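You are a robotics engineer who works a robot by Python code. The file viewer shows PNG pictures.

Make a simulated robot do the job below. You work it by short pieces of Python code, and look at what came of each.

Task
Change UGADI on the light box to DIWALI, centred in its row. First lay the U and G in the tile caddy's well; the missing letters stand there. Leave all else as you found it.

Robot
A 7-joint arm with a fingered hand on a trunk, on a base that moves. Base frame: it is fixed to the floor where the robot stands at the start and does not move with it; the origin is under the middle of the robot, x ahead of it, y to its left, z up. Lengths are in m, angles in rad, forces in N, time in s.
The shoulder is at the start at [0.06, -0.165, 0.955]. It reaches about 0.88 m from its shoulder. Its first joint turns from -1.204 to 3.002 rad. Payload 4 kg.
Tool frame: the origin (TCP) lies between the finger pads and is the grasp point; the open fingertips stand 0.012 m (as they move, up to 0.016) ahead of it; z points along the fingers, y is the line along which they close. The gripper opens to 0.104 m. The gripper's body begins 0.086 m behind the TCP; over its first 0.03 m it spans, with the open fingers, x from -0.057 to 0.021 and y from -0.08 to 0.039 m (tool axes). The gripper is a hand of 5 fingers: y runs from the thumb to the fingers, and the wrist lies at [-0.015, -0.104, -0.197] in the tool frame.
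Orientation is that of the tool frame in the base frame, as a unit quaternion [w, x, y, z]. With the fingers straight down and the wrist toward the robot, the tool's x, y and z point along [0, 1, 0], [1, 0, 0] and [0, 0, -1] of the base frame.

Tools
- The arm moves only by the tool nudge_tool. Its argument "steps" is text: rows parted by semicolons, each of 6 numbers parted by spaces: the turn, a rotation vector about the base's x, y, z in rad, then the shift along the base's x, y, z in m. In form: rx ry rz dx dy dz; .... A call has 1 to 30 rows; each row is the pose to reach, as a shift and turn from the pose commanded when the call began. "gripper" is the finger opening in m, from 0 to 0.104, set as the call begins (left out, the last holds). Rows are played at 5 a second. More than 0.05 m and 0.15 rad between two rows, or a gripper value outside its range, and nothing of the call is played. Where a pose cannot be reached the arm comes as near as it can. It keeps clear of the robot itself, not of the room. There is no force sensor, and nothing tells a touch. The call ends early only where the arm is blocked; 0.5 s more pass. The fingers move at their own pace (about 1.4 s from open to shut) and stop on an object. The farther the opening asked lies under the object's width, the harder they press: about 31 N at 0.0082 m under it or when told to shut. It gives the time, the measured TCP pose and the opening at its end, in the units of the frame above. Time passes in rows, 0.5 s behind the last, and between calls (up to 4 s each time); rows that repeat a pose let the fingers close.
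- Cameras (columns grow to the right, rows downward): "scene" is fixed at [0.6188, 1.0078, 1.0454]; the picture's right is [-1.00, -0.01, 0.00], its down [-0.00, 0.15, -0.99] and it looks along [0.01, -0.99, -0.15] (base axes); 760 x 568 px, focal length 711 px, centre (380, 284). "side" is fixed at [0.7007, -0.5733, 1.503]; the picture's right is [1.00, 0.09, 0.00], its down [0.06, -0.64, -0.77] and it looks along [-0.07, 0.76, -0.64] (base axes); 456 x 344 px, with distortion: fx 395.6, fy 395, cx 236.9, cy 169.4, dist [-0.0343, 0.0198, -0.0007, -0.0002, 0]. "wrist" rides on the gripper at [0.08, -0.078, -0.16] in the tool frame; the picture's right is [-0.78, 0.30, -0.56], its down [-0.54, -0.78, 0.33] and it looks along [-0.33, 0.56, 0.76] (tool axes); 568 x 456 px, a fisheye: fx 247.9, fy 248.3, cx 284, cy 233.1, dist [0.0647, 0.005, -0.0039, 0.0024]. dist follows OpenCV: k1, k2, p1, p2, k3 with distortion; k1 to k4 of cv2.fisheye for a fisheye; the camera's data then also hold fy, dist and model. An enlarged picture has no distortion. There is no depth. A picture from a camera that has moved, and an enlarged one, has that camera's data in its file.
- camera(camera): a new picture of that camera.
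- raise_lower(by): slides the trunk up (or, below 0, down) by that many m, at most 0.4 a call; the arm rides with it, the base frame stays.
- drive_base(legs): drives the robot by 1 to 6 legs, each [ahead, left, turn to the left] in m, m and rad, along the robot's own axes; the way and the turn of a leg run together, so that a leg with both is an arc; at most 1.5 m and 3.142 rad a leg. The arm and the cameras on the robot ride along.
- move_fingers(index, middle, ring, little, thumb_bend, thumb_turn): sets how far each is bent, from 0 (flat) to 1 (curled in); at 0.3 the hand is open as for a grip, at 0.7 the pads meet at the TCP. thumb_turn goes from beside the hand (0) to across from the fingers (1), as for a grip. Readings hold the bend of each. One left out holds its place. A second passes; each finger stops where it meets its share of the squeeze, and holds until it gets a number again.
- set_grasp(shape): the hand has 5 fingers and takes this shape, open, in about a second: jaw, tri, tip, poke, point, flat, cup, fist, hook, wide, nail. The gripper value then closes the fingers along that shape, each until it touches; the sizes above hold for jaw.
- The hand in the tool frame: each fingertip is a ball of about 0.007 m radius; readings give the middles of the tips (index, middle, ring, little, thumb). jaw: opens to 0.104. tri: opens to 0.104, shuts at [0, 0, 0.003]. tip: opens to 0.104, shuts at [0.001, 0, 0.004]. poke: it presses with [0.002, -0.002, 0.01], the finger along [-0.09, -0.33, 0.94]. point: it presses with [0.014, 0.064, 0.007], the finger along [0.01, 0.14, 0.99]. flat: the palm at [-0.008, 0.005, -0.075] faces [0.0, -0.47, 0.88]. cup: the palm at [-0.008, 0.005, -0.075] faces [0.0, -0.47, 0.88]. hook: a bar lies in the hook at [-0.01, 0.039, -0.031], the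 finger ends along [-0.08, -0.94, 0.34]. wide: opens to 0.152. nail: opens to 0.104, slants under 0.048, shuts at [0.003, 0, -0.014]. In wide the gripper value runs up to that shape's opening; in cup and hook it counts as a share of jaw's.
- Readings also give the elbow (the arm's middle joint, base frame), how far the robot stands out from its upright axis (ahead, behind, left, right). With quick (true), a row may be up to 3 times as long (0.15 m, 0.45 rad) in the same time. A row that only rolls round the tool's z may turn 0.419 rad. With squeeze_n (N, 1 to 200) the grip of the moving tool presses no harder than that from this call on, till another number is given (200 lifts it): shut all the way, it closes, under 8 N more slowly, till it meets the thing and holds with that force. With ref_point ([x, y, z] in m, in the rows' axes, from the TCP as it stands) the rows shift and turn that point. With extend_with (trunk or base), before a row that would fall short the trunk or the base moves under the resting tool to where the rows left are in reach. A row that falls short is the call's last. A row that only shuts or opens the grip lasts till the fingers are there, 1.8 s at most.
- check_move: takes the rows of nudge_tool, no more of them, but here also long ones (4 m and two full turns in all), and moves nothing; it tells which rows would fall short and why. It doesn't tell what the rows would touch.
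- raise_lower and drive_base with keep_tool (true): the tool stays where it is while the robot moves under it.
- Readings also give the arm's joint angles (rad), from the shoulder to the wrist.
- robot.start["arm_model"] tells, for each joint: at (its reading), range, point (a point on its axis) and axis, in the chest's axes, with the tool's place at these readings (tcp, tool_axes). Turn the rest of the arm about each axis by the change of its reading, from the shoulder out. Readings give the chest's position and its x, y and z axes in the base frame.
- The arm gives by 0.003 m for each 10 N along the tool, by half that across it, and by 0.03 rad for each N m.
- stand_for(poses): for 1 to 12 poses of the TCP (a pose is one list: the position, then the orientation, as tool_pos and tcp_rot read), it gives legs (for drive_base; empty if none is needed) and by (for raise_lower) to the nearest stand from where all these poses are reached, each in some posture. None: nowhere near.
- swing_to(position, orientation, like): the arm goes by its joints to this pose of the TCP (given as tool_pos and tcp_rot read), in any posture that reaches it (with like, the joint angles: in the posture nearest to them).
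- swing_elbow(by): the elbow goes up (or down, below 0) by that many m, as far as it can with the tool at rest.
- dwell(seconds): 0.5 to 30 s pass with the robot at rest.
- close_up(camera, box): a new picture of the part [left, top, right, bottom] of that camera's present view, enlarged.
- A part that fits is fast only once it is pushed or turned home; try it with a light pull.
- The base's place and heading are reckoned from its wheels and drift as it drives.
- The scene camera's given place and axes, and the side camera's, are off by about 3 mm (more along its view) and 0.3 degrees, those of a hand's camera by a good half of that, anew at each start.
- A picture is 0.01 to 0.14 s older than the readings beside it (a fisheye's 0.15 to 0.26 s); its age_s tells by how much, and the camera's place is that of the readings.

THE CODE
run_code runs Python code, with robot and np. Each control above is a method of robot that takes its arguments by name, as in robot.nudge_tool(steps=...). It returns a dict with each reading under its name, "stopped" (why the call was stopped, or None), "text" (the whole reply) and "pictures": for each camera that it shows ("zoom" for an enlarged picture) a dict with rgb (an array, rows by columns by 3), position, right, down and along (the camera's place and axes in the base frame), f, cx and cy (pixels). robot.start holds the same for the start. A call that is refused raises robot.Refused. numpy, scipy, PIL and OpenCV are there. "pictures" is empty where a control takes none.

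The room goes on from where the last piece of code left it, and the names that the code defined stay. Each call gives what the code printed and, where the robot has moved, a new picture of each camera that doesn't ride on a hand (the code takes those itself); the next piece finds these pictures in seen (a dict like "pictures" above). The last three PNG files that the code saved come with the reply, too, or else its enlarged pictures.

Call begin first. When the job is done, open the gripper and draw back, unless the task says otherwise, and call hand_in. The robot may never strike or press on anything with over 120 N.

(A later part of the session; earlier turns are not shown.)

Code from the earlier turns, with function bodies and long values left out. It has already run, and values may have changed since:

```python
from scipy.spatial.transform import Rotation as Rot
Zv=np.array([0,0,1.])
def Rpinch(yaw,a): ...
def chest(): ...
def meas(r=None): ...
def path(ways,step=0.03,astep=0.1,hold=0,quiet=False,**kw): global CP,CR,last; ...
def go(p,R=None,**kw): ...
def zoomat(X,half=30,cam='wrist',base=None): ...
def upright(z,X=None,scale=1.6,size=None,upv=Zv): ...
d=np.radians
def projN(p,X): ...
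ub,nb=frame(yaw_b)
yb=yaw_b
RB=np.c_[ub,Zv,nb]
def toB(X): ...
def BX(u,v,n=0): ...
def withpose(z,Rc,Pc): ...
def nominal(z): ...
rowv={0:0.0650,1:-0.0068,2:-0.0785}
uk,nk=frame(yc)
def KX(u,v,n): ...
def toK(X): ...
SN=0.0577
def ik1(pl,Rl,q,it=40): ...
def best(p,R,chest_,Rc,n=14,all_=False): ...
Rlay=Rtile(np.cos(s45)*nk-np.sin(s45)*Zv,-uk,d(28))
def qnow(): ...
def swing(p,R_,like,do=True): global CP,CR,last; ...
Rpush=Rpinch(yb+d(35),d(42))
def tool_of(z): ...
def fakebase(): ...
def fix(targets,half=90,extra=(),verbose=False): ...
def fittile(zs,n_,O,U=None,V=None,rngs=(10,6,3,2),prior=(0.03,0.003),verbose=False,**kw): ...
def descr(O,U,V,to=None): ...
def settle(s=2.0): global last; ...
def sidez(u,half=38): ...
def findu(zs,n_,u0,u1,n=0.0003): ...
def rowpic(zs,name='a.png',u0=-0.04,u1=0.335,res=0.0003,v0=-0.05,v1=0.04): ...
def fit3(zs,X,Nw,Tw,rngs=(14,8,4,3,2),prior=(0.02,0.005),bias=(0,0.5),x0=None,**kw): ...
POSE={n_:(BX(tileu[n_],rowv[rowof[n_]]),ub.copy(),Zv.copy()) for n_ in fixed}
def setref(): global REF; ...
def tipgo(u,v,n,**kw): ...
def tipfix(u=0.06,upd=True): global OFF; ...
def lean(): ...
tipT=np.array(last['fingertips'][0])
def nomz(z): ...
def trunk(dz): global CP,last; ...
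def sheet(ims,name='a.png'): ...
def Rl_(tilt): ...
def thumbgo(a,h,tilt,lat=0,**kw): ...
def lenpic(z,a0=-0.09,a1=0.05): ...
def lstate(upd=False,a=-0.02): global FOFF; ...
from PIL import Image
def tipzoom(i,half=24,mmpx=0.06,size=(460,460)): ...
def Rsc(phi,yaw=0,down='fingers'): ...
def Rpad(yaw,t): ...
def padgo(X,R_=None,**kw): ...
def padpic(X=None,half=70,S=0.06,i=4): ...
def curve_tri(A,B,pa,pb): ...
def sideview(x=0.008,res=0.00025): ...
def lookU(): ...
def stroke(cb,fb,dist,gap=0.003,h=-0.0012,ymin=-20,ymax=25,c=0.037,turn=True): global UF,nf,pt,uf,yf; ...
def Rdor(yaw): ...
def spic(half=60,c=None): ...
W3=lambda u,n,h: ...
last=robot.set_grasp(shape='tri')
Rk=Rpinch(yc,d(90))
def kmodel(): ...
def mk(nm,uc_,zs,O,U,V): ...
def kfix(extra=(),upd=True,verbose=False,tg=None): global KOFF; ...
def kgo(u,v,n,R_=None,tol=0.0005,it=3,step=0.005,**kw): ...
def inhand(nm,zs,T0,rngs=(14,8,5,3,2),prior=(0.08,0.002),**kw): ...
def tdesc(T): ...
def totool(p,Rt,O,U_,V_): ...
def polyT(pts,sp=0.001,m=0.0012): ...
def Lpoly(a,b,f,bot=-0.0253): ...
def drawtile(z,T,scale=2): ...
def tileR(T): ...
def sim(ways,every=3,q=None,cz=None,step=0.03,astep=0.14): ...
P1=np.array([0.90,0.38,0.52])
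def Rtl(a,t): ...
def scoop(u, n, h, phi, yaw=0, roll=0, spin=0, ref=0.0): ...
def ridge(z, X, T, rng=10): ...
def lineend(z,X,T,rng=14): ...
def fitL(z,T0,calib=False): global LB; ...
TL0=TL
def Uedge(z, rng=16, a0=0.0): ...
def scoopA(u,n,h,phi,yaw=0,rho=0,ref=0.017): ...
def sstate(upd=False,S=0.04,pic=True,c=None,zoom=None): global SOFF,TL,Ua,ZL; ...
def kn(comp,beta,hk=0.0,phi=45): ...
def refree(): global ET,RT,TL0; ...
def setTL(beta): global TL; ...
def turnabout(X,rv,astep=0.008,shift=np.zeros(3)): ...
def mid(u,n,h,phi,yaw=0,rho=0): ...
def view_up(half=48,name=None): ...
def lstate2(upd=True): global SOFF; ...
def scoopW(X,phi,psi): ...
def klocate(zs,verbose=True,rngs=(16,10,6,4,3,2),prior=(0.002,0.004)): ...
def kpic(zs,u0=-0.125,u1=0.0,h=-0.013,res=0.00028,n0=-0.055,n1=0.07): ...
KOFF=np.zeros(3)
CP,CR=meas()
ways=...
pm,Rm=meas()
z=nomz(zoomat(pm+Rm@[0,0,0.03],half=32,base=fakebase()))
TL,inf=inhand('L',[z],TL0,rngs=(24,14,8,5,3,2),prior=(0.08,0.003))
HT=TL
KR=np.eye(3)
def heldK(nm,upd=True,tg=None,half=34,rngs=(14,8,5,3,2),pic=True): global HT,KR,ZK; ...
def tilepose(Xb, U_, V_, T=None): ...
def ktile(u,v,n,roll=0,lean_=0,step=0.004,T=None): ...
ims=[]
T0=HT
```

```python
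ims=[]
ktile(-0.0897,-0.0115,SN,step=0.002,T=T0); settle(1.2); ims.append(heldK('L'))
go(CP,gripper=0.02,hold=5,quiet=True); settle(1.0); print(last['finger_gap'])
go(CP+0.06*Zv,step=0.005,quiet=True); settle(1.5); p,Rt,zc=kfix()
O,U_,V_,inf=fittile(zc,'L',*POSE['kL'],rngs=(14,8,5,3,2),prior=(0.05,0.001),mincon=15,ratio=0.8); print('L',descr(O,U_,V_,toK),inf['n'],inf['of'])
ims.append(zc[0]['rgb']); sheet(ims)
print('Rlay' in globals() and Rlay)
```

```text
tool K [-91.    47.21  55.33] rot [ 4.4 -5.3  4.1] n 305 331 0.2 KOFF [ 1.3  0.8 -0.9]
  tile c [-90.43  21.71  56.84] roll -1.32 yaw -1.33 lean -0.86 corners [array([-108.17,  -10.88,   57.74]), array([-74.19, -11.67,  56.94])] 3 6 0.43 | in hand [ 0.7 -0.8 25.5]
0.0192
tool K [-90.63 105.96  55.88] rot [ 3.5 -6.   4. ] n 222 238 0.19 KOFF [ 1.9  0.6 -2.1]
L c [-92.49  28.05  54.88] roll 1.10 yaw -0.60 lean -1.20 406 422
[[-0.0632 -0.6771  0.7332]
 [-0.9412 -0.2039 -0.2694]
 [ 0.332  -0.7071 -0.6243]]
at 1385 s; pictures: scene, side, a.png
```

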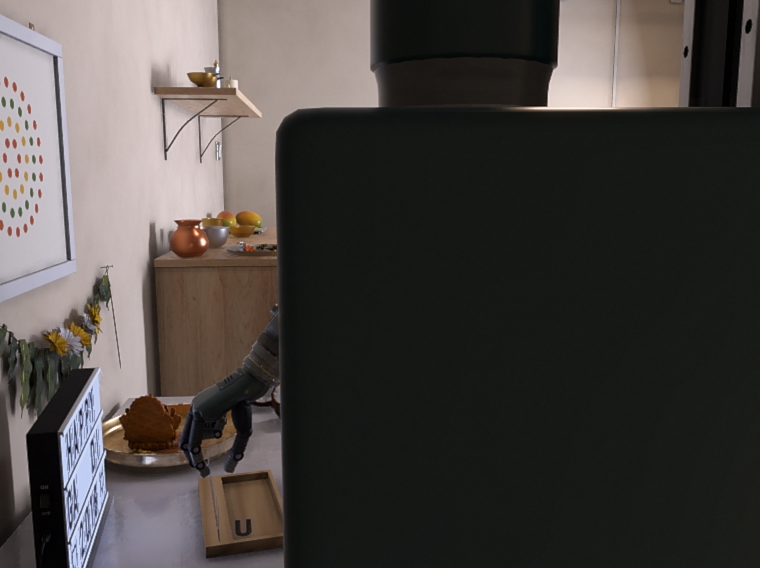

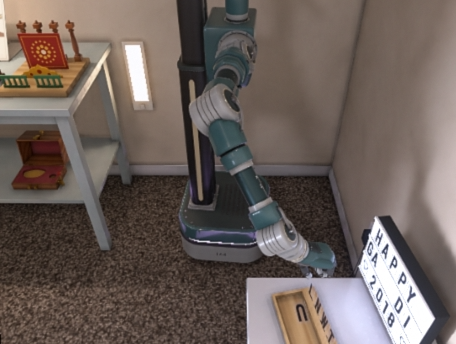

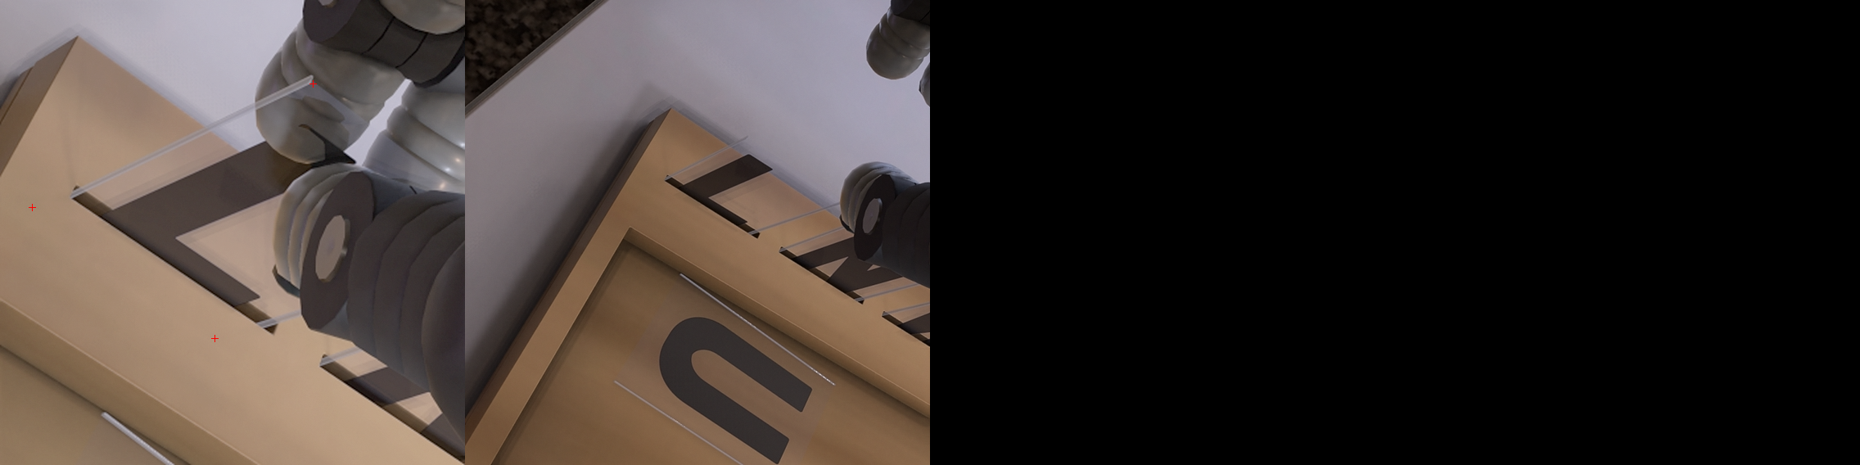

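```python
ways=[(np.array([0.86,0.12,0.72]),Rk),(np.array([0.93,0.36,0.76]),Rk)]
sim(ways,every=4); path(ways); print(last['elbow'])
last=robot.set_grasp(shape='tip'); go(CP,gripper=0.104,hold=2,quiet=True)
last=robot.drive_base(legs=[[-0.15,0,0],[0,-0.41,0]]); STAND=5; settle(1); CP,CR=meas(); print(last['text'])
print('lean',lean(),rowv,tipT,Rpush)
c,Rc=chest()
for nm,p_,R_ in [('push',BX(0.08,rowv[1],-0.012)-Rpush@tipT,Rpush),('pinch',BX(-0.012,0.0,0),Rpinch(yb,d(28)))]:
    o=best(p_,R_,c,Rc,n=20,all_=True); print(nm,[(round(s,2),q.round(2).tolist()) for s,q in o[:3]]); q=ik1(Rc.T@(p_-c),Rc.T@R_,qnow()); print('  near',q)
```

```text
0 [ 0.46  1.81 -1.33  1.25  0.02  0.74  1.32] el [0.57 0.21 1.04] wr [0.75 0.03 0.85]
4 [ 0.32  2.05 -1.12  1.63 -0.11  0.57  1.64] el [0.56 0.24 1.12] wr [0.77 0.1  0.92]
8 [ 0.16  2.17 -0.91  1.97 -0.13  0.3   1.82] el [0.58 0.26 1.16] wr [0.8  0.21 0.94]
12 [-0.09  2.31 -0.59  2.21 -0.06  0.05  1.99] el [0.63 0.29 1.2 ] wr [0.83 0.31 0.96]
at [0.933  0.3587 0.7612] err mm [ 3.  -1.3  1.2] rot [ 0.004 -0.001  0.003] gap 0.0197 q [-0.075, 2.304, -0.599, 2.203, -0.093, 0.052, 2.021] chest z 0.9864
[0.6304, 0.2922, 1.2052]
t: 1394.5
tool_pos: [0.7772, -0.0442, 0.7611]
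tcp_rot: [0.001, 0.595, 0.804, 0.003]
finger_gap: 0.1037
shape: tip
bend: [0.3, 0.93, 0.95, 0.96, 0.33, 0.97]
fingertips: [[0.0004, 0.058, 0.0018], [-0.0088, -0.0044, -0.0474], [-0.0249, -0.0076, -0.0547], [-0.0359, -0.0082, -0.0622], [-0.0002, -0.0581, 0.0019]]
joint angles: [-0.073, 2.3, -0.6, 2.201, -0.093, 0.054, 2.021]
elbow: [0.4728, -0.1145, 1.2038]
trunk travel left (down, up): [-0.482, 0.428]
robot x, y, heading: [0.3815, 0.3114, 0.002]
stands out: [0.462, 0.24, 0.24, 0.504]
chest position: [0.3826, 0.3081, 0.988]
chest axes: [[1.0, 0.0013, -0.0011], [-0.0013, 1.0, 0.0035], [0.0011, -0.0035, 1.0]]
lean -0.19 {0: 0.065, 1: -0.0068, 2: -0.0785} [ 0.0085  0.0769 -0.0063] [[-0.4993  0.6657  0.5546]
 [ 0.4454  0.7462 -0.4947]
 [-0.7431  0.     -0.6691]]
push [(np.float64(0.69), [0.17, 0.68, -0.31, 1.83, 0.3, -0.8, -0.6]), (np.float64(0.69), [0.22, 0.77, -0.43, 1.83, 0.27, -0.77, -0.45]), (np.float64(0.69), [0.21, 0.76, -0.4, 1.83, 0.28, -0.78, -0.48])]
  near None
pinch [(np.float64(0.51), [0.59, 0.16, -0.88, 1.39, -0.64, -1.49, 0.16]), (np.float64(0.5), [0.6, 0.17, -0.9, 1.39, -0.62, -1.5, 0.18]), (np.float64(0.49), [0.62, 0.18, -0.94, 1.39, -0.59, -1.52, 0.2])]
  near None
at 1395 s; pictures: scene, side, 1677_zoom.png
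```

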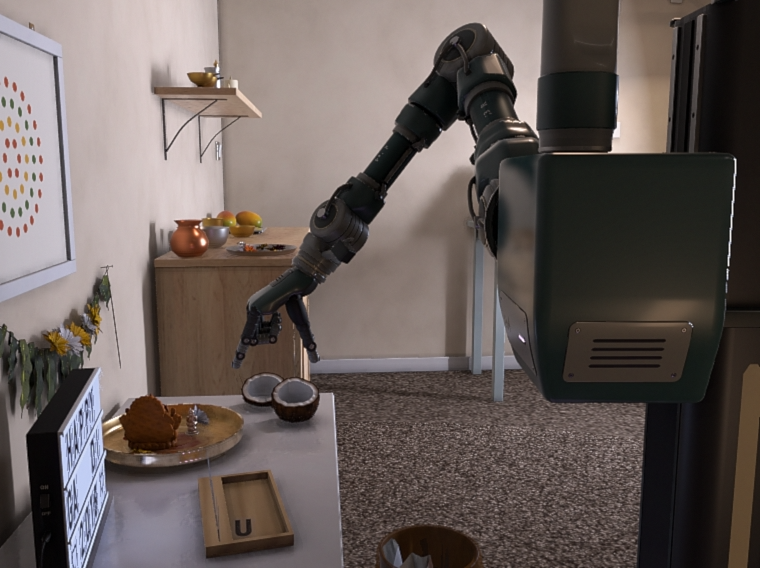

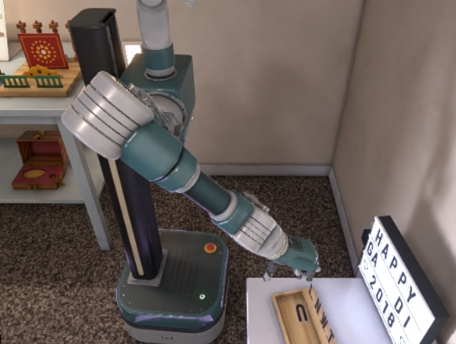

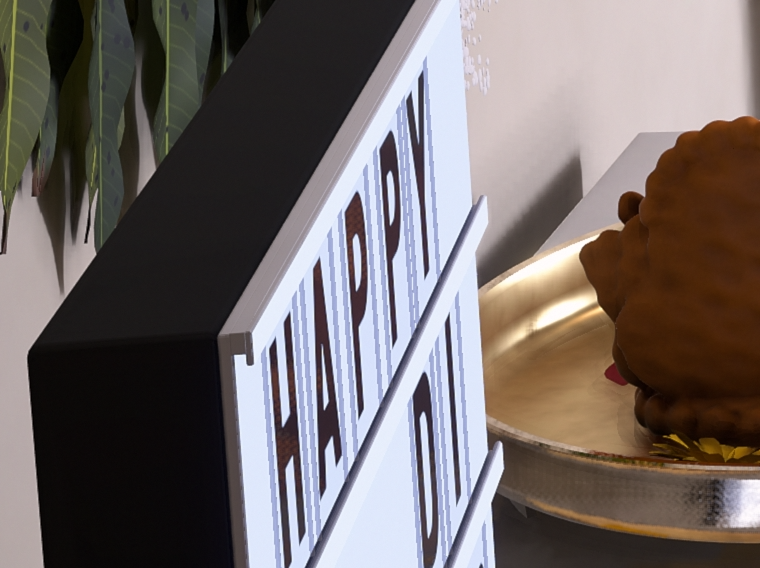

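```python
tipT=np.array([0.0005,0.0582,0.002]); OFF=np.zeros(3)
swing(BX(0.10,0.10,-0.10)-Rpush@tipT,Rpush,[0.17,0.68,-0.31,1.83,0.3,-0.8,-0.6],do=False)
```

```text
target q [-0.01  0.92 -0.08  2.23  0.46 -1.02 -0.48]
  tcp [ 0.78 -0.04  0.76] cam [0.68 0.01 0.92] elbow [ 0.47 -0.12  1.2 ]
  tcp [ 0.82 -0.02  0.75] cam [0.68 0.03 0.88] elbow [ 0.47 -0.16  1.14]
  tcp [ 0.86 -0.01  0.75] cam [0.7  0.04 0.84] elbow [ 0.46 -0.19  1.07]
  tcp [0.89 0.   0.75] cam [0.71 0.06 0.82] elbow [ 0.46 -0.2   0.99]
  tcp [0.9  0.   0.75] cam [0.72 0.07 0.8 ] elbow [ 0.46 -0.19  0.92]
  tcp [0.9  0.01 0.74] cam [0.72 0.07 0.78] elbow [ 0.46 -0.16  0.84]
  tcp [0.9  0.02 0.73] cam [0.72 0.08 0.77] elbow [ 0.46 -0.12  0.78]
at 1395 s; pictures: none, as the robot has not moved
```

```python
swing(BX(0.10,0.10,-0.10)-Rpush@tipT,Rpush,[0.17,0.68,-0.31,1.83,0.3,-0.8,-0.6])
tipgo(0.088,0.02,-0.04,step=0.015); tipgo(0.088,rowv[1],-0.025,step=0.008,quiet=True); settle(3)
X,c_=tipfix(0.088); print(last['fingertips'][0])
for nm in 'GA':
    print(nm,descr(*POSE[nm]))
    u_,s_=findu(c_,nm,0.0,0.08); O,U_,V_,inf=fittile(c_,nm,BX(u_,rowv[1],0.0002),rngs=(6,3,2),prior=(0.01,0.001)); print(nm,descr(O,U_,V_),inf['n'],inf['of'])
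rowpic(c_,u0=-0.03,u1=0.2,res=0.0002); print('lean',lean(),list(POSE))
```

```text
target q [-0.01  0.92 -0.08  2.23  0.46 -1.02 -0.48]
  tcp [ 0.78 -0.04  0.76] cam [0.68 0.01 0.92] elbow [ 0.47 -0.12  1.2 ]
  tcp [ 0.82 -0.02  0.75] cam [0.68 0.03 0.88] elbow [ 0.47 -0.16  1.14]
  tcp [ 0.86 -0.01  0.75] cam [0.7  0.04 0.84] elbow [ 0.46 -0.19  1.07]
  tcp [0.89 0.   0.75] cam [0.71 0.06 0.82] elbow [ 0.46 -0.2   0.99]
  tcp [0.9  0.   0.75] cam [0.72 0.07 0.8 ] elbow [ 0.46 -0.19  0.92]
  tcp [0.9  0.01 0.74] cam [0.72 0.07 0.78] elbow [ 0.46 -0.16  0.84]
  tcp [0.9  0.02 0.73] cam [0.72 0.08 0.77] elbow [ 0.46 -0.12  0.78]
None [0.8968, 0.0189, 0.7261] [-0.014, 0.908, -0.065, 2.234, 0.471, -1.021, -0.499]
at [0.9539 0.0441 0.6465] err mm [ 1.2 -0.1 -0.2] rot [ 0.002 -0.002  0.004] gap 0.1037 q [0.127, 0.714, -0.276, 1.958, 0.302, -0.883, -0.56] chest z 0.988
tip [ 81.14  -7.1  -20.9 ] off [-6.86 -0.3   4.1 ] [0.0004, 0.058, 0.0018]
[0.0004, 0.058, 0.0018]
Traceback (most recent call last):
  File "code148", line 5, in <module>
    print(nm,descr(*POSE[nm]))
                    ~~~~^^^^
KeyError: 'G'
at 1404 s; pictures: scene, side, 1683_zoom.png, 1684_zoom.png
```

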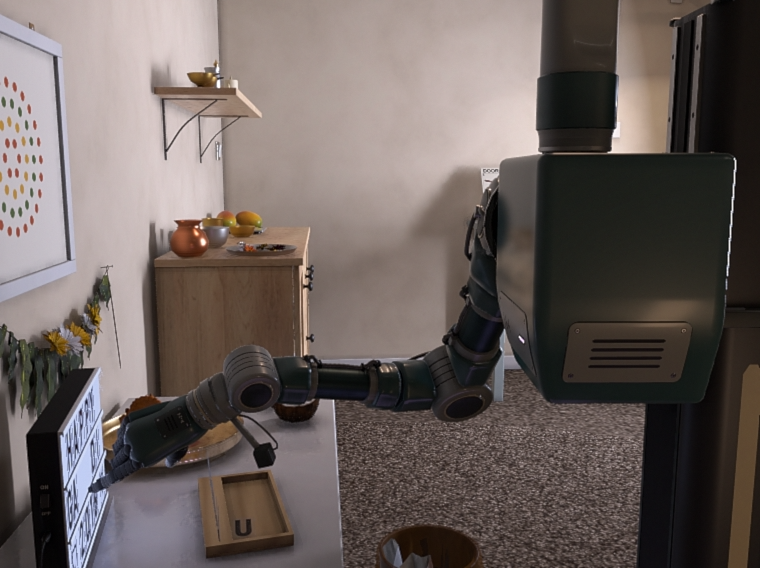

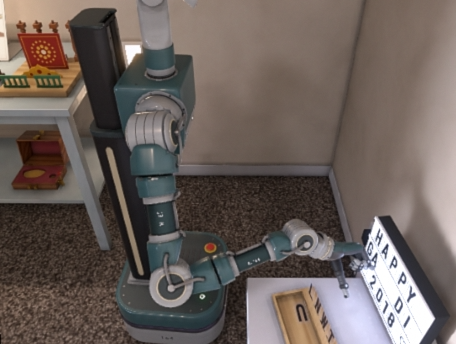

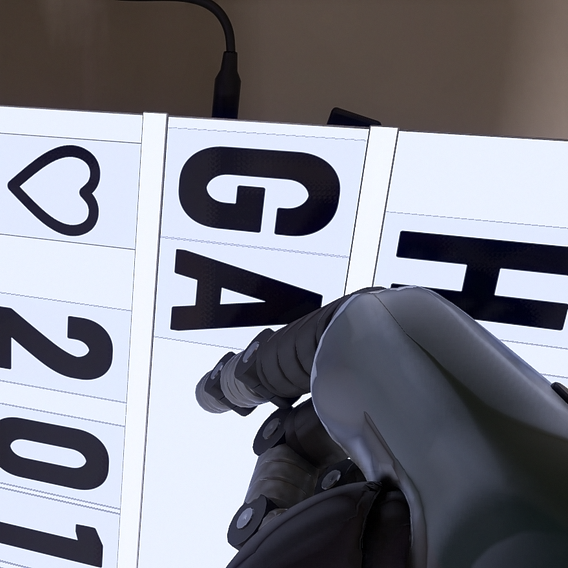

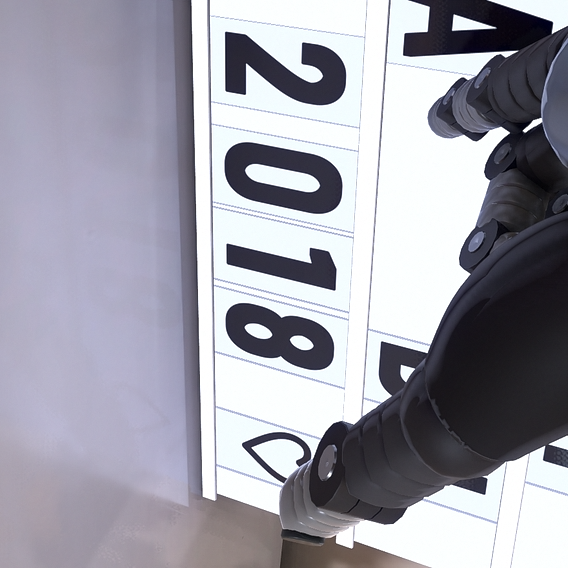

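```python
KP={k:POSE.pop(k) for k in ('kL','kW')}; print(list(POSE))
def rowtile(zs,nm,u0,u1,v=True):
    u_,s_=findu(zs,nm,u0,u1); O,U_,V_,inf=fittile(zs,nm,BX(u_,rowv[1],0.0002),rngs=(6,3,2),prior=(0.01,0.001))
    if v: print(nm,descr(O,U_,V_),inf['n'],inf['of'])
    return toB(O)[0]
rowtile(c_,'G',0,0.04); rowtile(c_,'A',0.03,0.08); L0=lean()
for n_ in (-0.014,-0.0105,-0.0095):
    tipgo(0.083,rowv[1],n_,step=0.002,quiet=True); settle(1.5); X,c_=tipfix(0.083); print('lean',round(lean()-L0,2))
rowpic(c_,u0=-0.03,u1=0.15,res=0.0002);
```

```text
['H', 'A1', 'P1', 'P2', 'Y', 'h1', '2', '0', '1', '8', 'h2']
G c [19.63 -6.83  0.3 ] roll 0.13 yaw -0.27 lean 0.59 220 220
A c [54.06 -6.96  0.39] roll -0.00 yaw -0.00 lean -0.00 283 283
tip [ 84.39  -7.03 -14.65] off [-5.47 -0.53  3.45] [0.0004, 0.058, 0.0018]
lean -0.02
tip [ 83.66  -6.77 -10.92] off [-4.82 -0.5   3.02] [0.0004, 0.058, 0.0018]
lean -0.02
tip [82.32 -7.47 -8.78] off [-5.49 -1.16  3.75] [-0.0001, 0.0569, 0.0029]
lean -0.02
at 1411 s; pictures: scene, side, a.png
```

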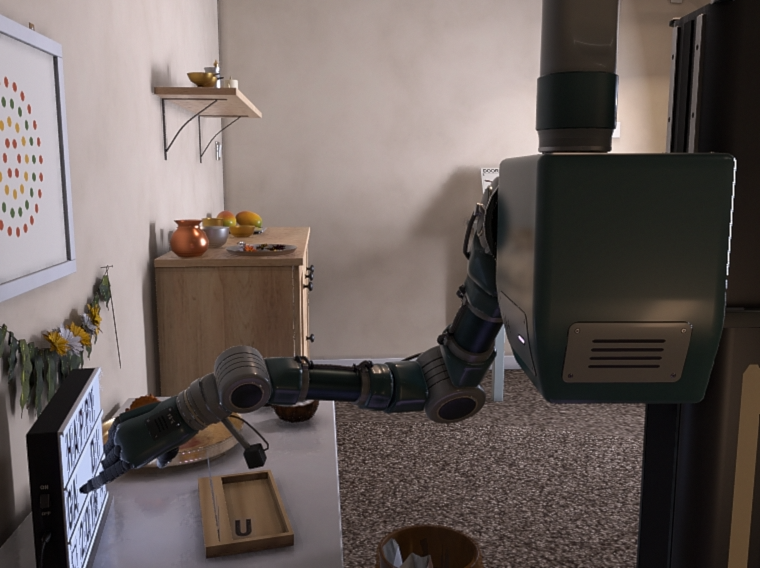

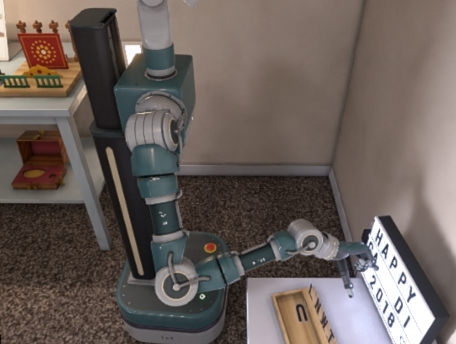

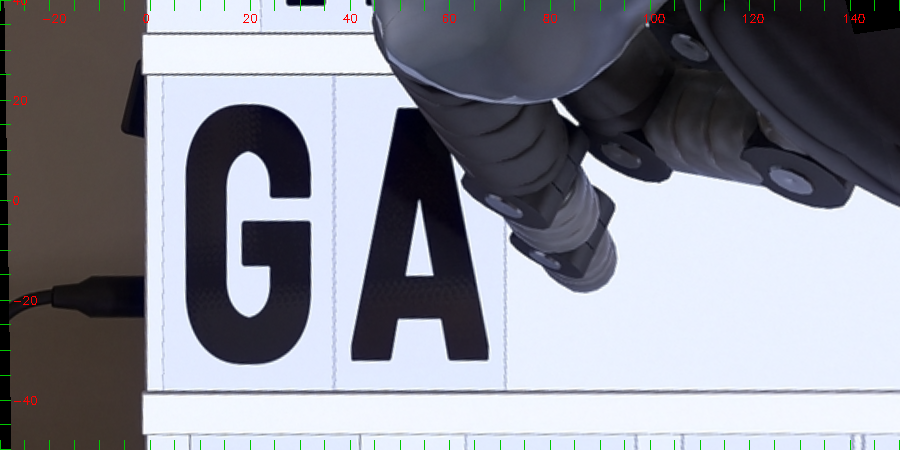

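```python
def pushstep(u,n_=-0.009,v=None,step=0.002):
    tipgo(u,rowv[1] if v is None else v,n_,step=step,quiet=True); settle(1.2); X,c_=tipfix(u); print('  lean',round(lean()-L0,2)); return X,c_
for u_ in (0.072,0.066):
    X,c_=pushstep(u_); g=rowtile(c_,'G',-0.005,0.03); a=rowtile(c_,'A',0.03,0.06)
rowpic(c_,u0=-0.03,u1=0.15,res=0.0002);
```

```text
tip [71.11 -6.49 -9.82] off [-6.38 -0.85  2.93] [0.0001, 0.0586, 0.0022]
  lean -21.64
G c [18.35 -6.85  0.24] roll 0.11 yaw -0.12 lean 0.52 220 220
A c [52.68 -6.88  0.02] roll -0.03 yaw 0.08 lean -0.02 220 222
tip [65.91 -6.68 -7.94] off [-6.48 -0.73  3.99] [0.0006, 0.0579, 0.0033]
  lean 0.12
G c [14.65 -6.84  0.31] roll 0.10 yaw -0.09 lean 0.61 220 220
A c [48.99 -6.91  0.31] roll -0.03 yaw 0.12 lean 0.15 189 191
at 1417 s; pictures: scene, side, a.png
```

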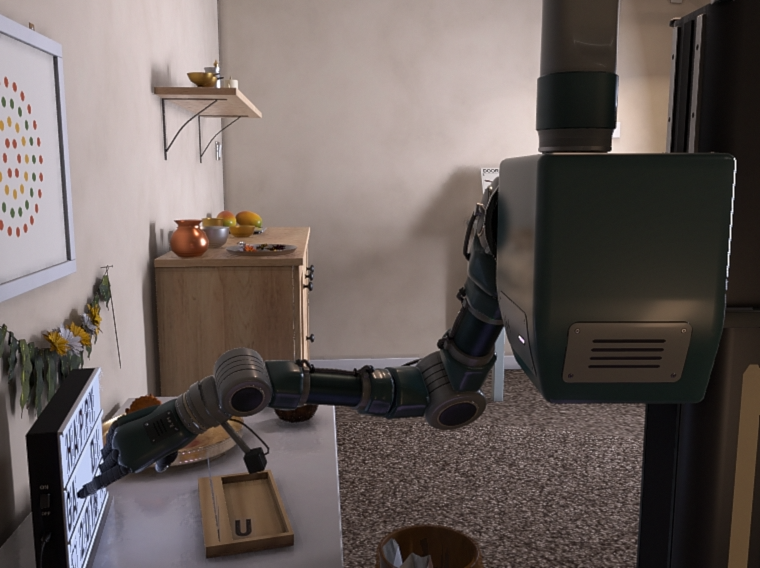

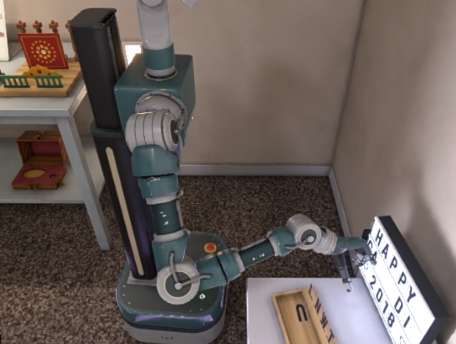

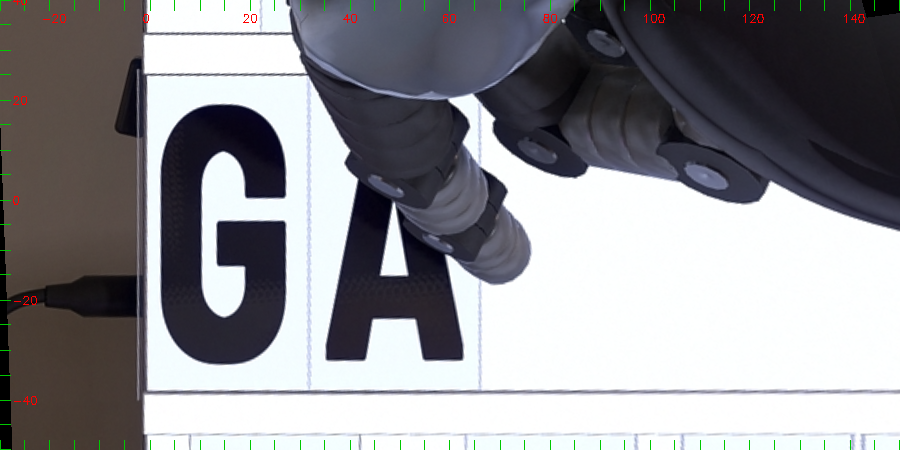

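```python
for k in range(5):
    rem=g-0.001
    if rem<0.0006: break
    du=min(0.006,rem*0.75 if rem>0.002 else rem-0.0002)
    X,c_=pushstep(X[0]-du,n_=-0.0086,step=0.001); g=rowtile(c_,'G',-0.005,0.02); a=rowtile(c_,'A',0.025,0.055)
rowpic(c_,u0=-0.03,u1=0.15,res=0.0002);
```

```text
tip [60.65 -5.84 -9.12] off [-5.73  0.23  3.47] [0.0013, 0.0582, 0.0025]
  lean 0.12
G c [ 8.45 -6.82  0.37] roll 0.29 yaw -0.15 lean 0.67 171 171
A c [42.77 -6.83  0.26] roll 0.17 yaw 0.05 lean 0.06 189 191
tip [54.4  -7.66 -8.63] off [-6.4  -0.63  3.44] [-0.001, 0.0589, 0.0017]
  lean 0.3
G c [ 3.27 -6.91  0.8 ] roll 0.02 yaw 0.10 lean 1.09 135 159
A c [37.58 -6.88  0.24] roll -0.04 yaw 0.05 lean 0.09 159 161
tip [53.98 -7.2  -8.88] off [-5.12 -1.03  3.16] [0.0, 0.0577, 0.0021]
  lean 0.29
G c [ 1.85 -6.78  0.18] roll 0.09 yaw -0.11 lean 0.54 124 124
A c [36.22 -6.88  0.15] roll -0.02 yaw 0.57 lean 0.06 153 154
tip [52.87 -5.98 -7.93] off [-5.58 -0.21  3.83] [0.0008, 0.0534, 0.0041]
  lean 0.29
G c [ 1.82 -6.79  0.2 ] roll 0.08 yaw -0.08 lean 0.60 125 125
A c [36.19 -6.91  0.2 ] roll -0.02 yaw 0.53 lean 0.05 172 174
tip [52.37 -6.84 -9.25] off [-5.46 -0.24  3.18] [0.0008, 0.0534, 0.0041]
  lean 0.29
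G c [ 1.83 -6.79  0.23] roll 0.08 yaw -0.09 lean 0.62 125 125
A c [36.19 -6.9   0.18] roll -0.03 yaw 0.52 lean 0.09 165 166
at 1429 s; pictures: scene, side, a.png
```

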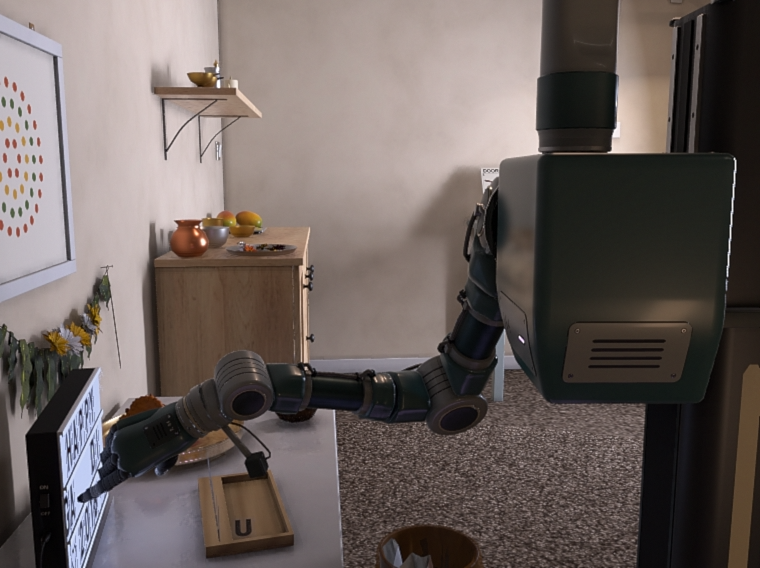

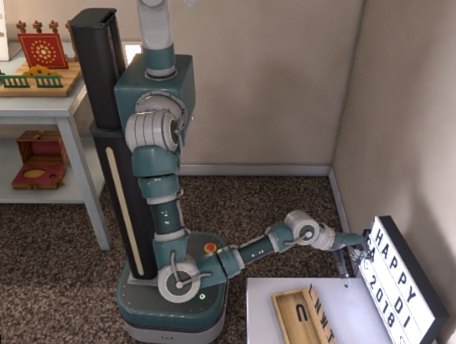

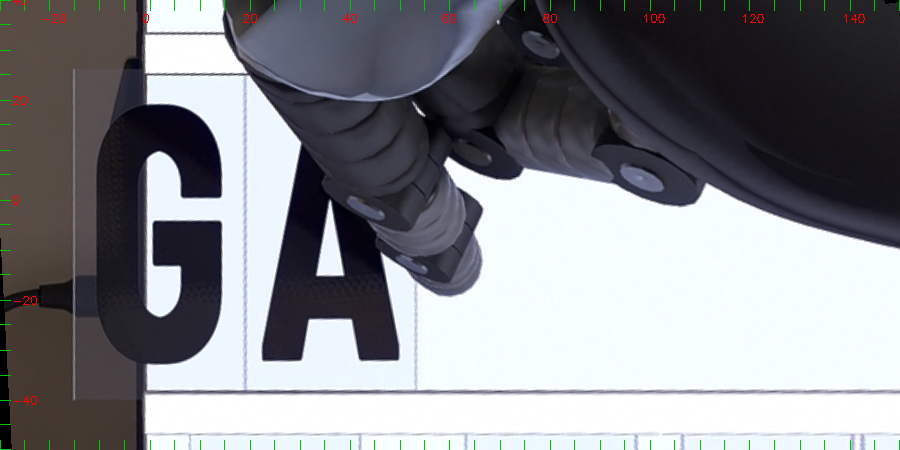

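```python
tipgo(0.058,rowv[1],-0.016,step=0.002,quiet=True); tipgo(0.06,0.01,-0.07,step=0.01,quiet=True)
go(CP,gripper=0.014,hold=4,quiet=True)
RL=Rpinch(yb,d(38)); pinT=np.array([0.0003,-0.0005,0.0037])
def pingo(u,v,n,R_=None,**kw):
    R_=CR if R_ is None else R_
    return go(BX(u,v,n)-R_@pinT-OFF,R_,quiet=True,**kw)
def pinfix(tg,upd=True,extra=(),half=90):
    global OFF
    p,Rt,c_=fix(tg,extra=extra,half=half); X=p+Rt@pinT
    if upd: OFF=X-(CP+CR@pinT)
    f=np.array(last['fingertips'])
    print('pinch',(toB(X)*1e3).round(2),'off',(OFF@RB*1e3).round(1),'index',(toB(p+Rt@f[0])*1e3).round(1),'thumb',(toB(p+Rt@f[4])*1e3).round(1),'rot',(Rot.from_matrix(Rt@CR.T).as_rotvec()@RB*1e3).round(0)); return p,Rt,c_
ways=[(BX(-0.03,0.03,-0.07)-OFF,RL),(BX(-0.05,0.025,0.0)-OFF,RL)]
sim(ways,every=3); path(ways,step=0.015); settle(2)
TGL=[BX(0.05,-0.07),BX(0.08,0.06)]
p,Rt,c_=pinfix(TGL,extra=[(BX(-0.01,-0.005),45)]); print(lean()-L0)
v=upright(c_[2],BX(-0.01,-0.005),scale=1.3,size=(760,760)); Image.fromarray((255*(v['rgb']/255.)**0.6).astype(np.uint8)).save('a.png')
```

```text
0 [ 0.05  0.53 -0.29  2.08 -0.01 -1.06 -0.46] el [ 0.48 -0.02  0.69] wr [0.75 0.12 0.78]
3 [ 0.21  0.12 -0.46  1.92 -0.61 -1.38 -0.27] el [0.53 0.12 0.66] wr [0.78 0.26 0.79]
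6 [ 0.38 -0.06 -0.51  1.62 -0.78 -1.42 -0.14] el [0.58 0.17 0.68] wr [0.84 0.33 0.79]
7 [ 0.43 -0.09 -0.5   1.52 -0.78 -1.39 -0.11] el [0.6  0.19 0.69] wr [0.86 0.34 0.78]
at [0.999  0.2248 0.6507] err mm [1.4 0.5 0.5] rot [-0.001  0.     0.001] gap 0.0153 q [0.532, 0.056, -0.7, 1.522, -0.614, -1.517, 0.033] chest z 0.9876
POOR FIX {'n': 579, 'of': 794, 'rms': 0.4244937416781194, 'bias': 0.8690115969648247, 'x': array([ 0.0277,  0.0051,  0.0571, -0.002 ,  0.0013, -0.0064,  0.869 ]), 'sd': array([0.0008, 0.0004, 0.0002, 0.0002, 0.0004, 0.0001, 0.0295])}
pinch [-41.34  25.93   8.99] off [ 0.5  3.2 12.7] index [-41.1  25.3  23.6] thumb [-42.6  27.   -5.4] rot [ -2. -55. -30.]
0.94
at 1441 s; pictures: scene, side, a.png
```

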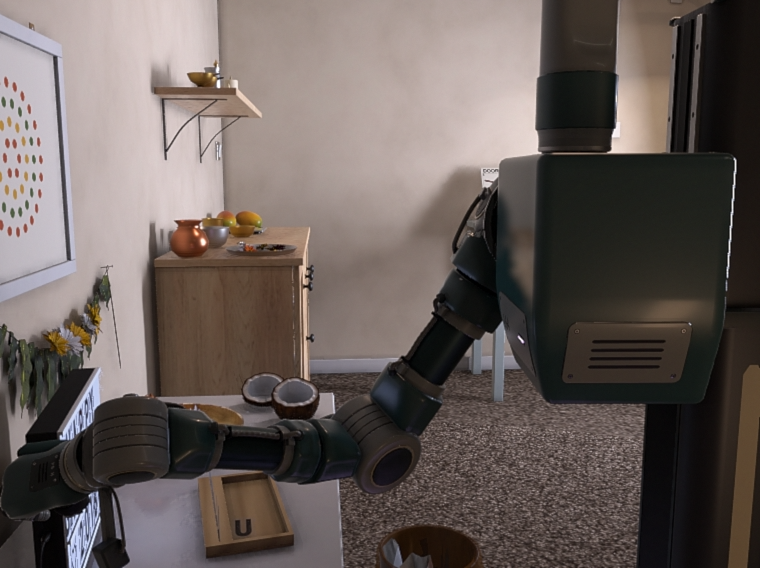

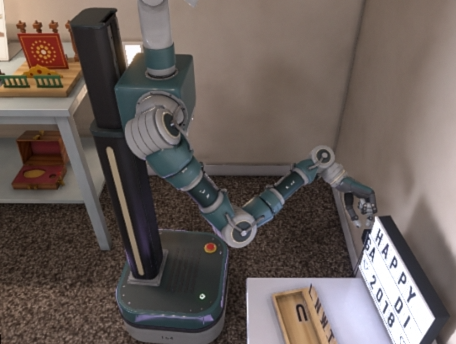

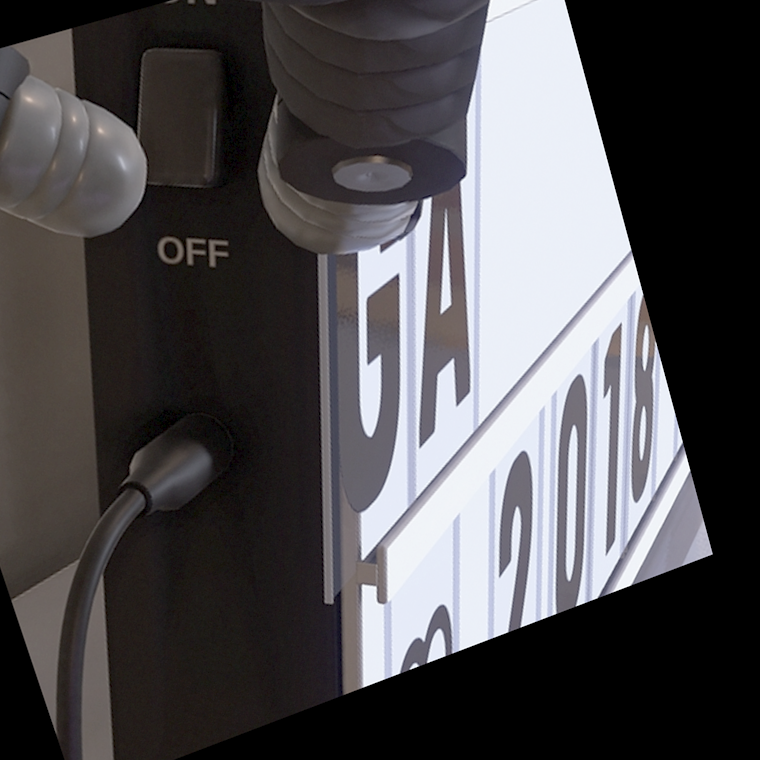

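```python
OFF=RB@np.array([-0.0055,-0.0003,0.0033]); ROFF=np.eye(3)
def fix2(targets,half=70,extra=(),rngs=(12,8,5,3,2),prior=(0.004,0.003),verbose=False):
    global ROFF
    b=fakebase(); pm,Rm_=meas()
    zs=[zoomat(X-OFF,half=half,base=b) for X in targets]+[zoomat(X-OFF,half=h,base=b) for X,h in extra]
    Rc,Pc=nominal(zs[0]); Pc=pm+OFF+ROFF@(Pc-pm); Rc=ROFF@Rc; zz=[withpose(z,Rc,Pc) for z in zs]
    Rm,t,info=fit3(zz,*REF,prior=prior,rngs=rngs,mincon=40,ratio=0.75)
    zc=[withpose(z,Rm.T@Rc,Rm.T@(Pc-t)) for z in zz]
    if verbose or info['n']<300 or info['rms']>0.25 or info['n']<0.85*info['of']: print('fit n %d/%d rms %.2f'%(info['n'],info['of'],info['rms']),(info['x'][:6]*1e3).round(2),'sd',(info['sd'][:6]*1e3).round(2))
    p,Rt=tool_of(zc[0]); return p,Rt,zc
def pinfix(tg,upd=True,extra=(),half=70,**kw):
    global OFF
    p,Rt,c_=fix2(tg,extra=extra,half=half,**kw); X=p+Rt@pinT
    if upd: OFF=X-(CP+CR@pinT)
    f=np.array(last['fingertips'])
    print('pinch',(toB(X)*1e3).round(2),'off',(OFF@RB*1e3).round(1),'index',(toB(p+Rt@f[0])*1e3).round(1),'thumb',(toB(p+Rt@f[4])*1e3).round(1),'rot',(Rot.from_matrix(Rt@CR.T).as_rotvec()@RB*1e3).round(0)); return p,Rt,c_
TGL=[BX(0.05,-0.078),BX(0.18,-0.078),BX(0.08,0.065)]
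p,Rt,c_=pinfix(TGL,half=45,extra=[(BX(-0.01,-0.005),45)],verbose=True,upd=False)
def overlay(z,scale=1.0):
    im=np.asarray(z['rgb']).astype(np.uint8).copy(); q=projN(z,REF[0][::2])
    for a,b in q: 
        if 0<=a<im.shape[1] and 0<=b<im.shape[0]: im[int(b),int(a)]=(255,0,0)
    return im
Image.fromarray(np.hstack([overlay(z) for z in c_[:3]])).save('a.png')
```

```text
fit n 3223/3304 rms 0.19 [ 0.03 -1.3  -7.46  0.04 -0.15  1.57] sd [0.08 0.05 0.03 0.01 0.02 0.01]
pinch [-47.86  22.52  -0.56] off [-5.5 -0.3  3.3] index [-48.6  21.9  14. ] thumb [-48.1  23.6 -15. ] rot [-2. 10. -1.]
at 1441 s; pictures: a.png
```

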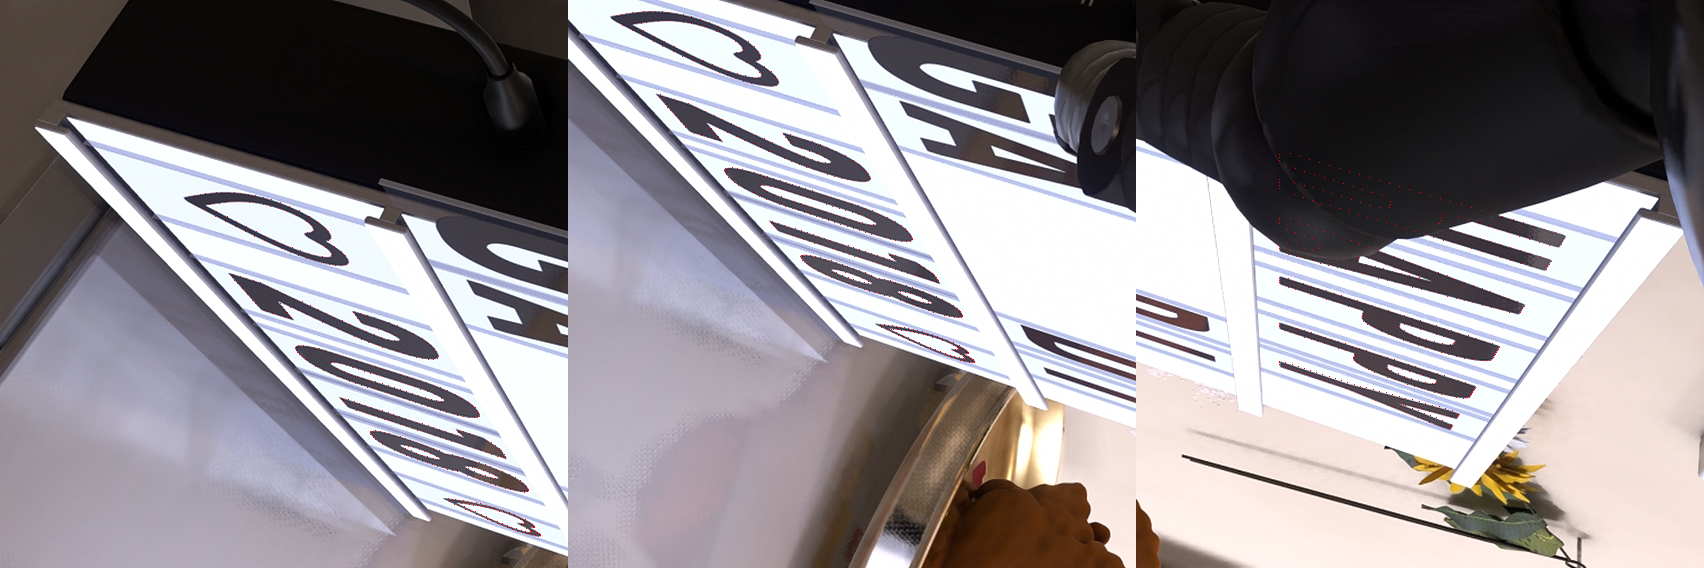

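```python
ROFF=Rot.from_rotvec([0,0,0.008]).as_matrix(); RLc=ROFF.T@RL
EX=[(BX(-0.01,-0.005),40)]
p,Rt,c_=pinfix(TGL,half=45)
for tg in [(-0.026,0.006,0.0002),(-0.015,0.001,0.0002),(-0.0108,0.0,0.0002)]:
    pingo(*tg,R_=RLc,step=0.004); settle(1.5); p,Rt,c_=pinfix(TGL,half=45,extra=EX)
def closeview(z,X,size=620,scale=1.3):
    v=upright(z,X,scale=scale,size=(size,size)); return (255*(v['rgb']/255.)**0.6).astype(np.uint8)
Image.fromarray(np.hstack([closeview(c_[3],BX(-0.01,-0.005)),closeview(sidez(0.0,half=20),BX(-0.01,0.0),scale=1.6)])).save('a.png')
```

```text
pinch [-47.86  22.52  -0.57] off [-6.1 -0.2  3.1] index [-48.6  21.9  14. ] thumb [-48.1  23.6 -15. ] rot [-2. 10. -1.]
pinch [-26.48   6.4   -1.5 ] off [-6.5  0.2  1.4] index [-27.1   5.8  13.1] thumb [-26.9   7.5 -15.9] rot [-3.  9.  0.]
pinch [-13.55   0.48   1.65] off [-5.1 -0.3  2.9] index [-14.1  -0.1  16.2] thumb [-14.    1.6 -12.7] rot [-3.  9. -0.]
pinch [-10.97  -0.23   0.14] off [-5.3 -0.6  2.8] index [-11.6  -0.8  14.7] thumb [-11.4   0.9 -14.3] rot [-2.  9.  0.]
at 1449 s; pictures: scene, side, a.png
```

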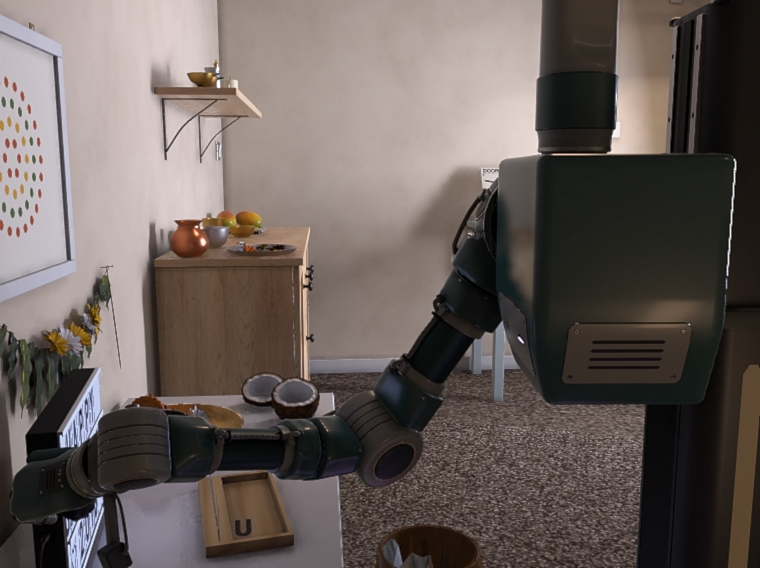

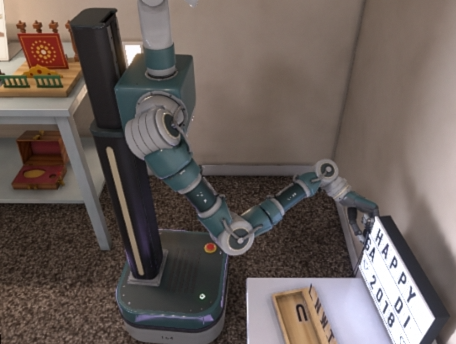

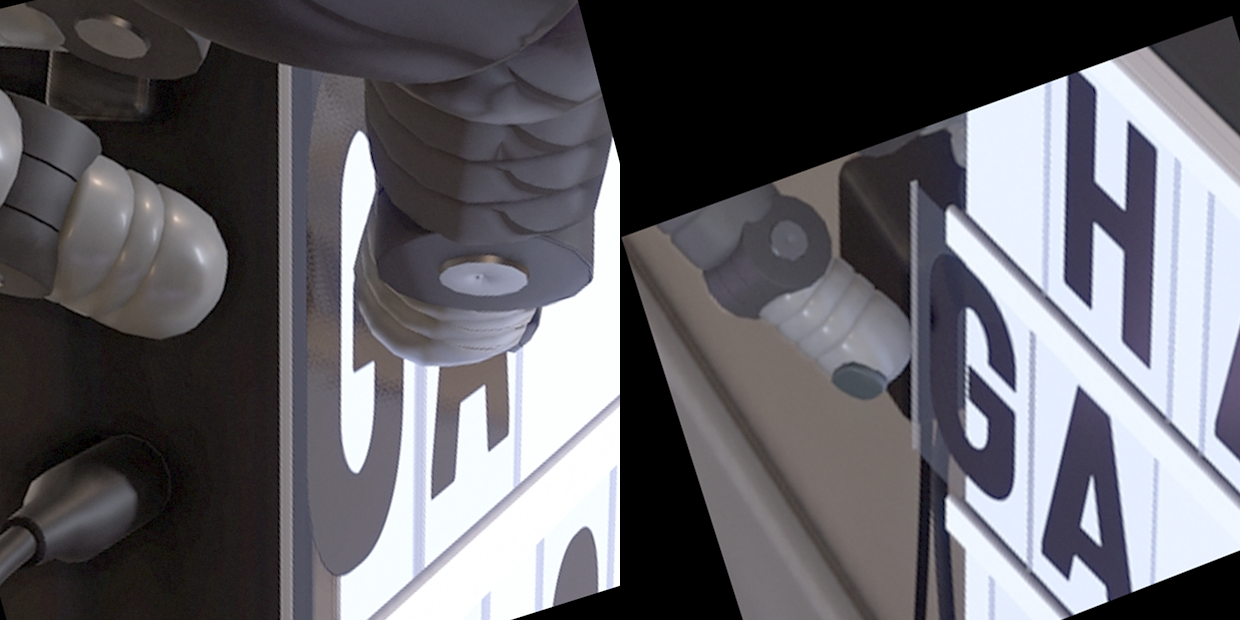

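```python
pingo(-0.0098,0.0,0.0002,step=0.001); settle(1.2); p,Rt,c_=pinfix(TGL,half=45,extra=EX)
go(CP,gripper=0.005,hold=3,quiet=True,squeeze_n=4); settle(0.8); print(last['finger_gap'])
go(CP,gripper=0.0,hold=5,quiet=True,squeeze_n=4); settle(1.5); print(last['finger_gap'],last['fingertips'][0],last['fingertips'][4])
p,Rt,c_=pinfix(TGL,half=45,extra=EX,upd=False); ims=[closeview(c_[3],BX(-0.01,-0.005)),closeview(sidez(0.0,half=20),BX(-0.01,0.0),scale=1.6)]
def tileB(nm,zs,T,rngs=(8,5,3,2),prior=(0.03,0.002)):
    O,U_,V_,inf=fittile(zs,nm,*T,rngs=rngs,prior=prior,mincon=30,ratio=0.8); print(nm,descr(O,U_,V_),inf['n'],inf['of'],round(inf['rms'],2)); return O,U_,V_
TB=tileB('G',[c_[3],sidez(0.0,half=20)],(BX(0.002,rowv[1],0.0002),ub,Zv))
go(CP-0.002*ub,step=0.001,quiet=True); settle(1.2); p,Rt,c_=pinfix(TGL,half=45,extra=EX,upd=False); TB=tileB('G',[c_[3],sidez(0.0,half=20)],TB)
ims+=[closeview(c_[3],BX(-0.01,-0.005)),closeview(sidez(0.0,half=20),BX(-0.01,0.0),scale=1.6)]; sheet(ims)
```

```text
pinch [-11.4   -0.22   0.05] off [-6.9 -0.8  2.6] index [-10.8  -0.   13.9] thumb [-11.8   0.9 -14.3] rot [-2. 12.  0.]
0.0062
0.006 [0.0022, 0.0049, 0.0036] [-0.0003, -0.0083, 0.0022]
pinch [-10.62  -0.56   0.12] off [-6.9 -0.8  2.6] index [-11.9  -2.    5.5] thumb [-11.4   0.9  -7.7] rot [-3. 10.  0.]
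G c [ 2.28 -6.53  0.53] roll 1.31 yaw -3.56 lean 0.21 173 196 0.21
pinch [-12.37  -0.03  -0.91] off [-6.9 -0.8  2.6] index [-13.6  -1.5   4.5] thumb [-13.2   1.4  -8.7] rot [-3. 10.  0.]
G c [ 0.55 -6.14  0.13] roll 0.50 yaw -0.57 lean 1.05 171 191 0.21
at 1458 s; pictures: scene, side, a.png
```

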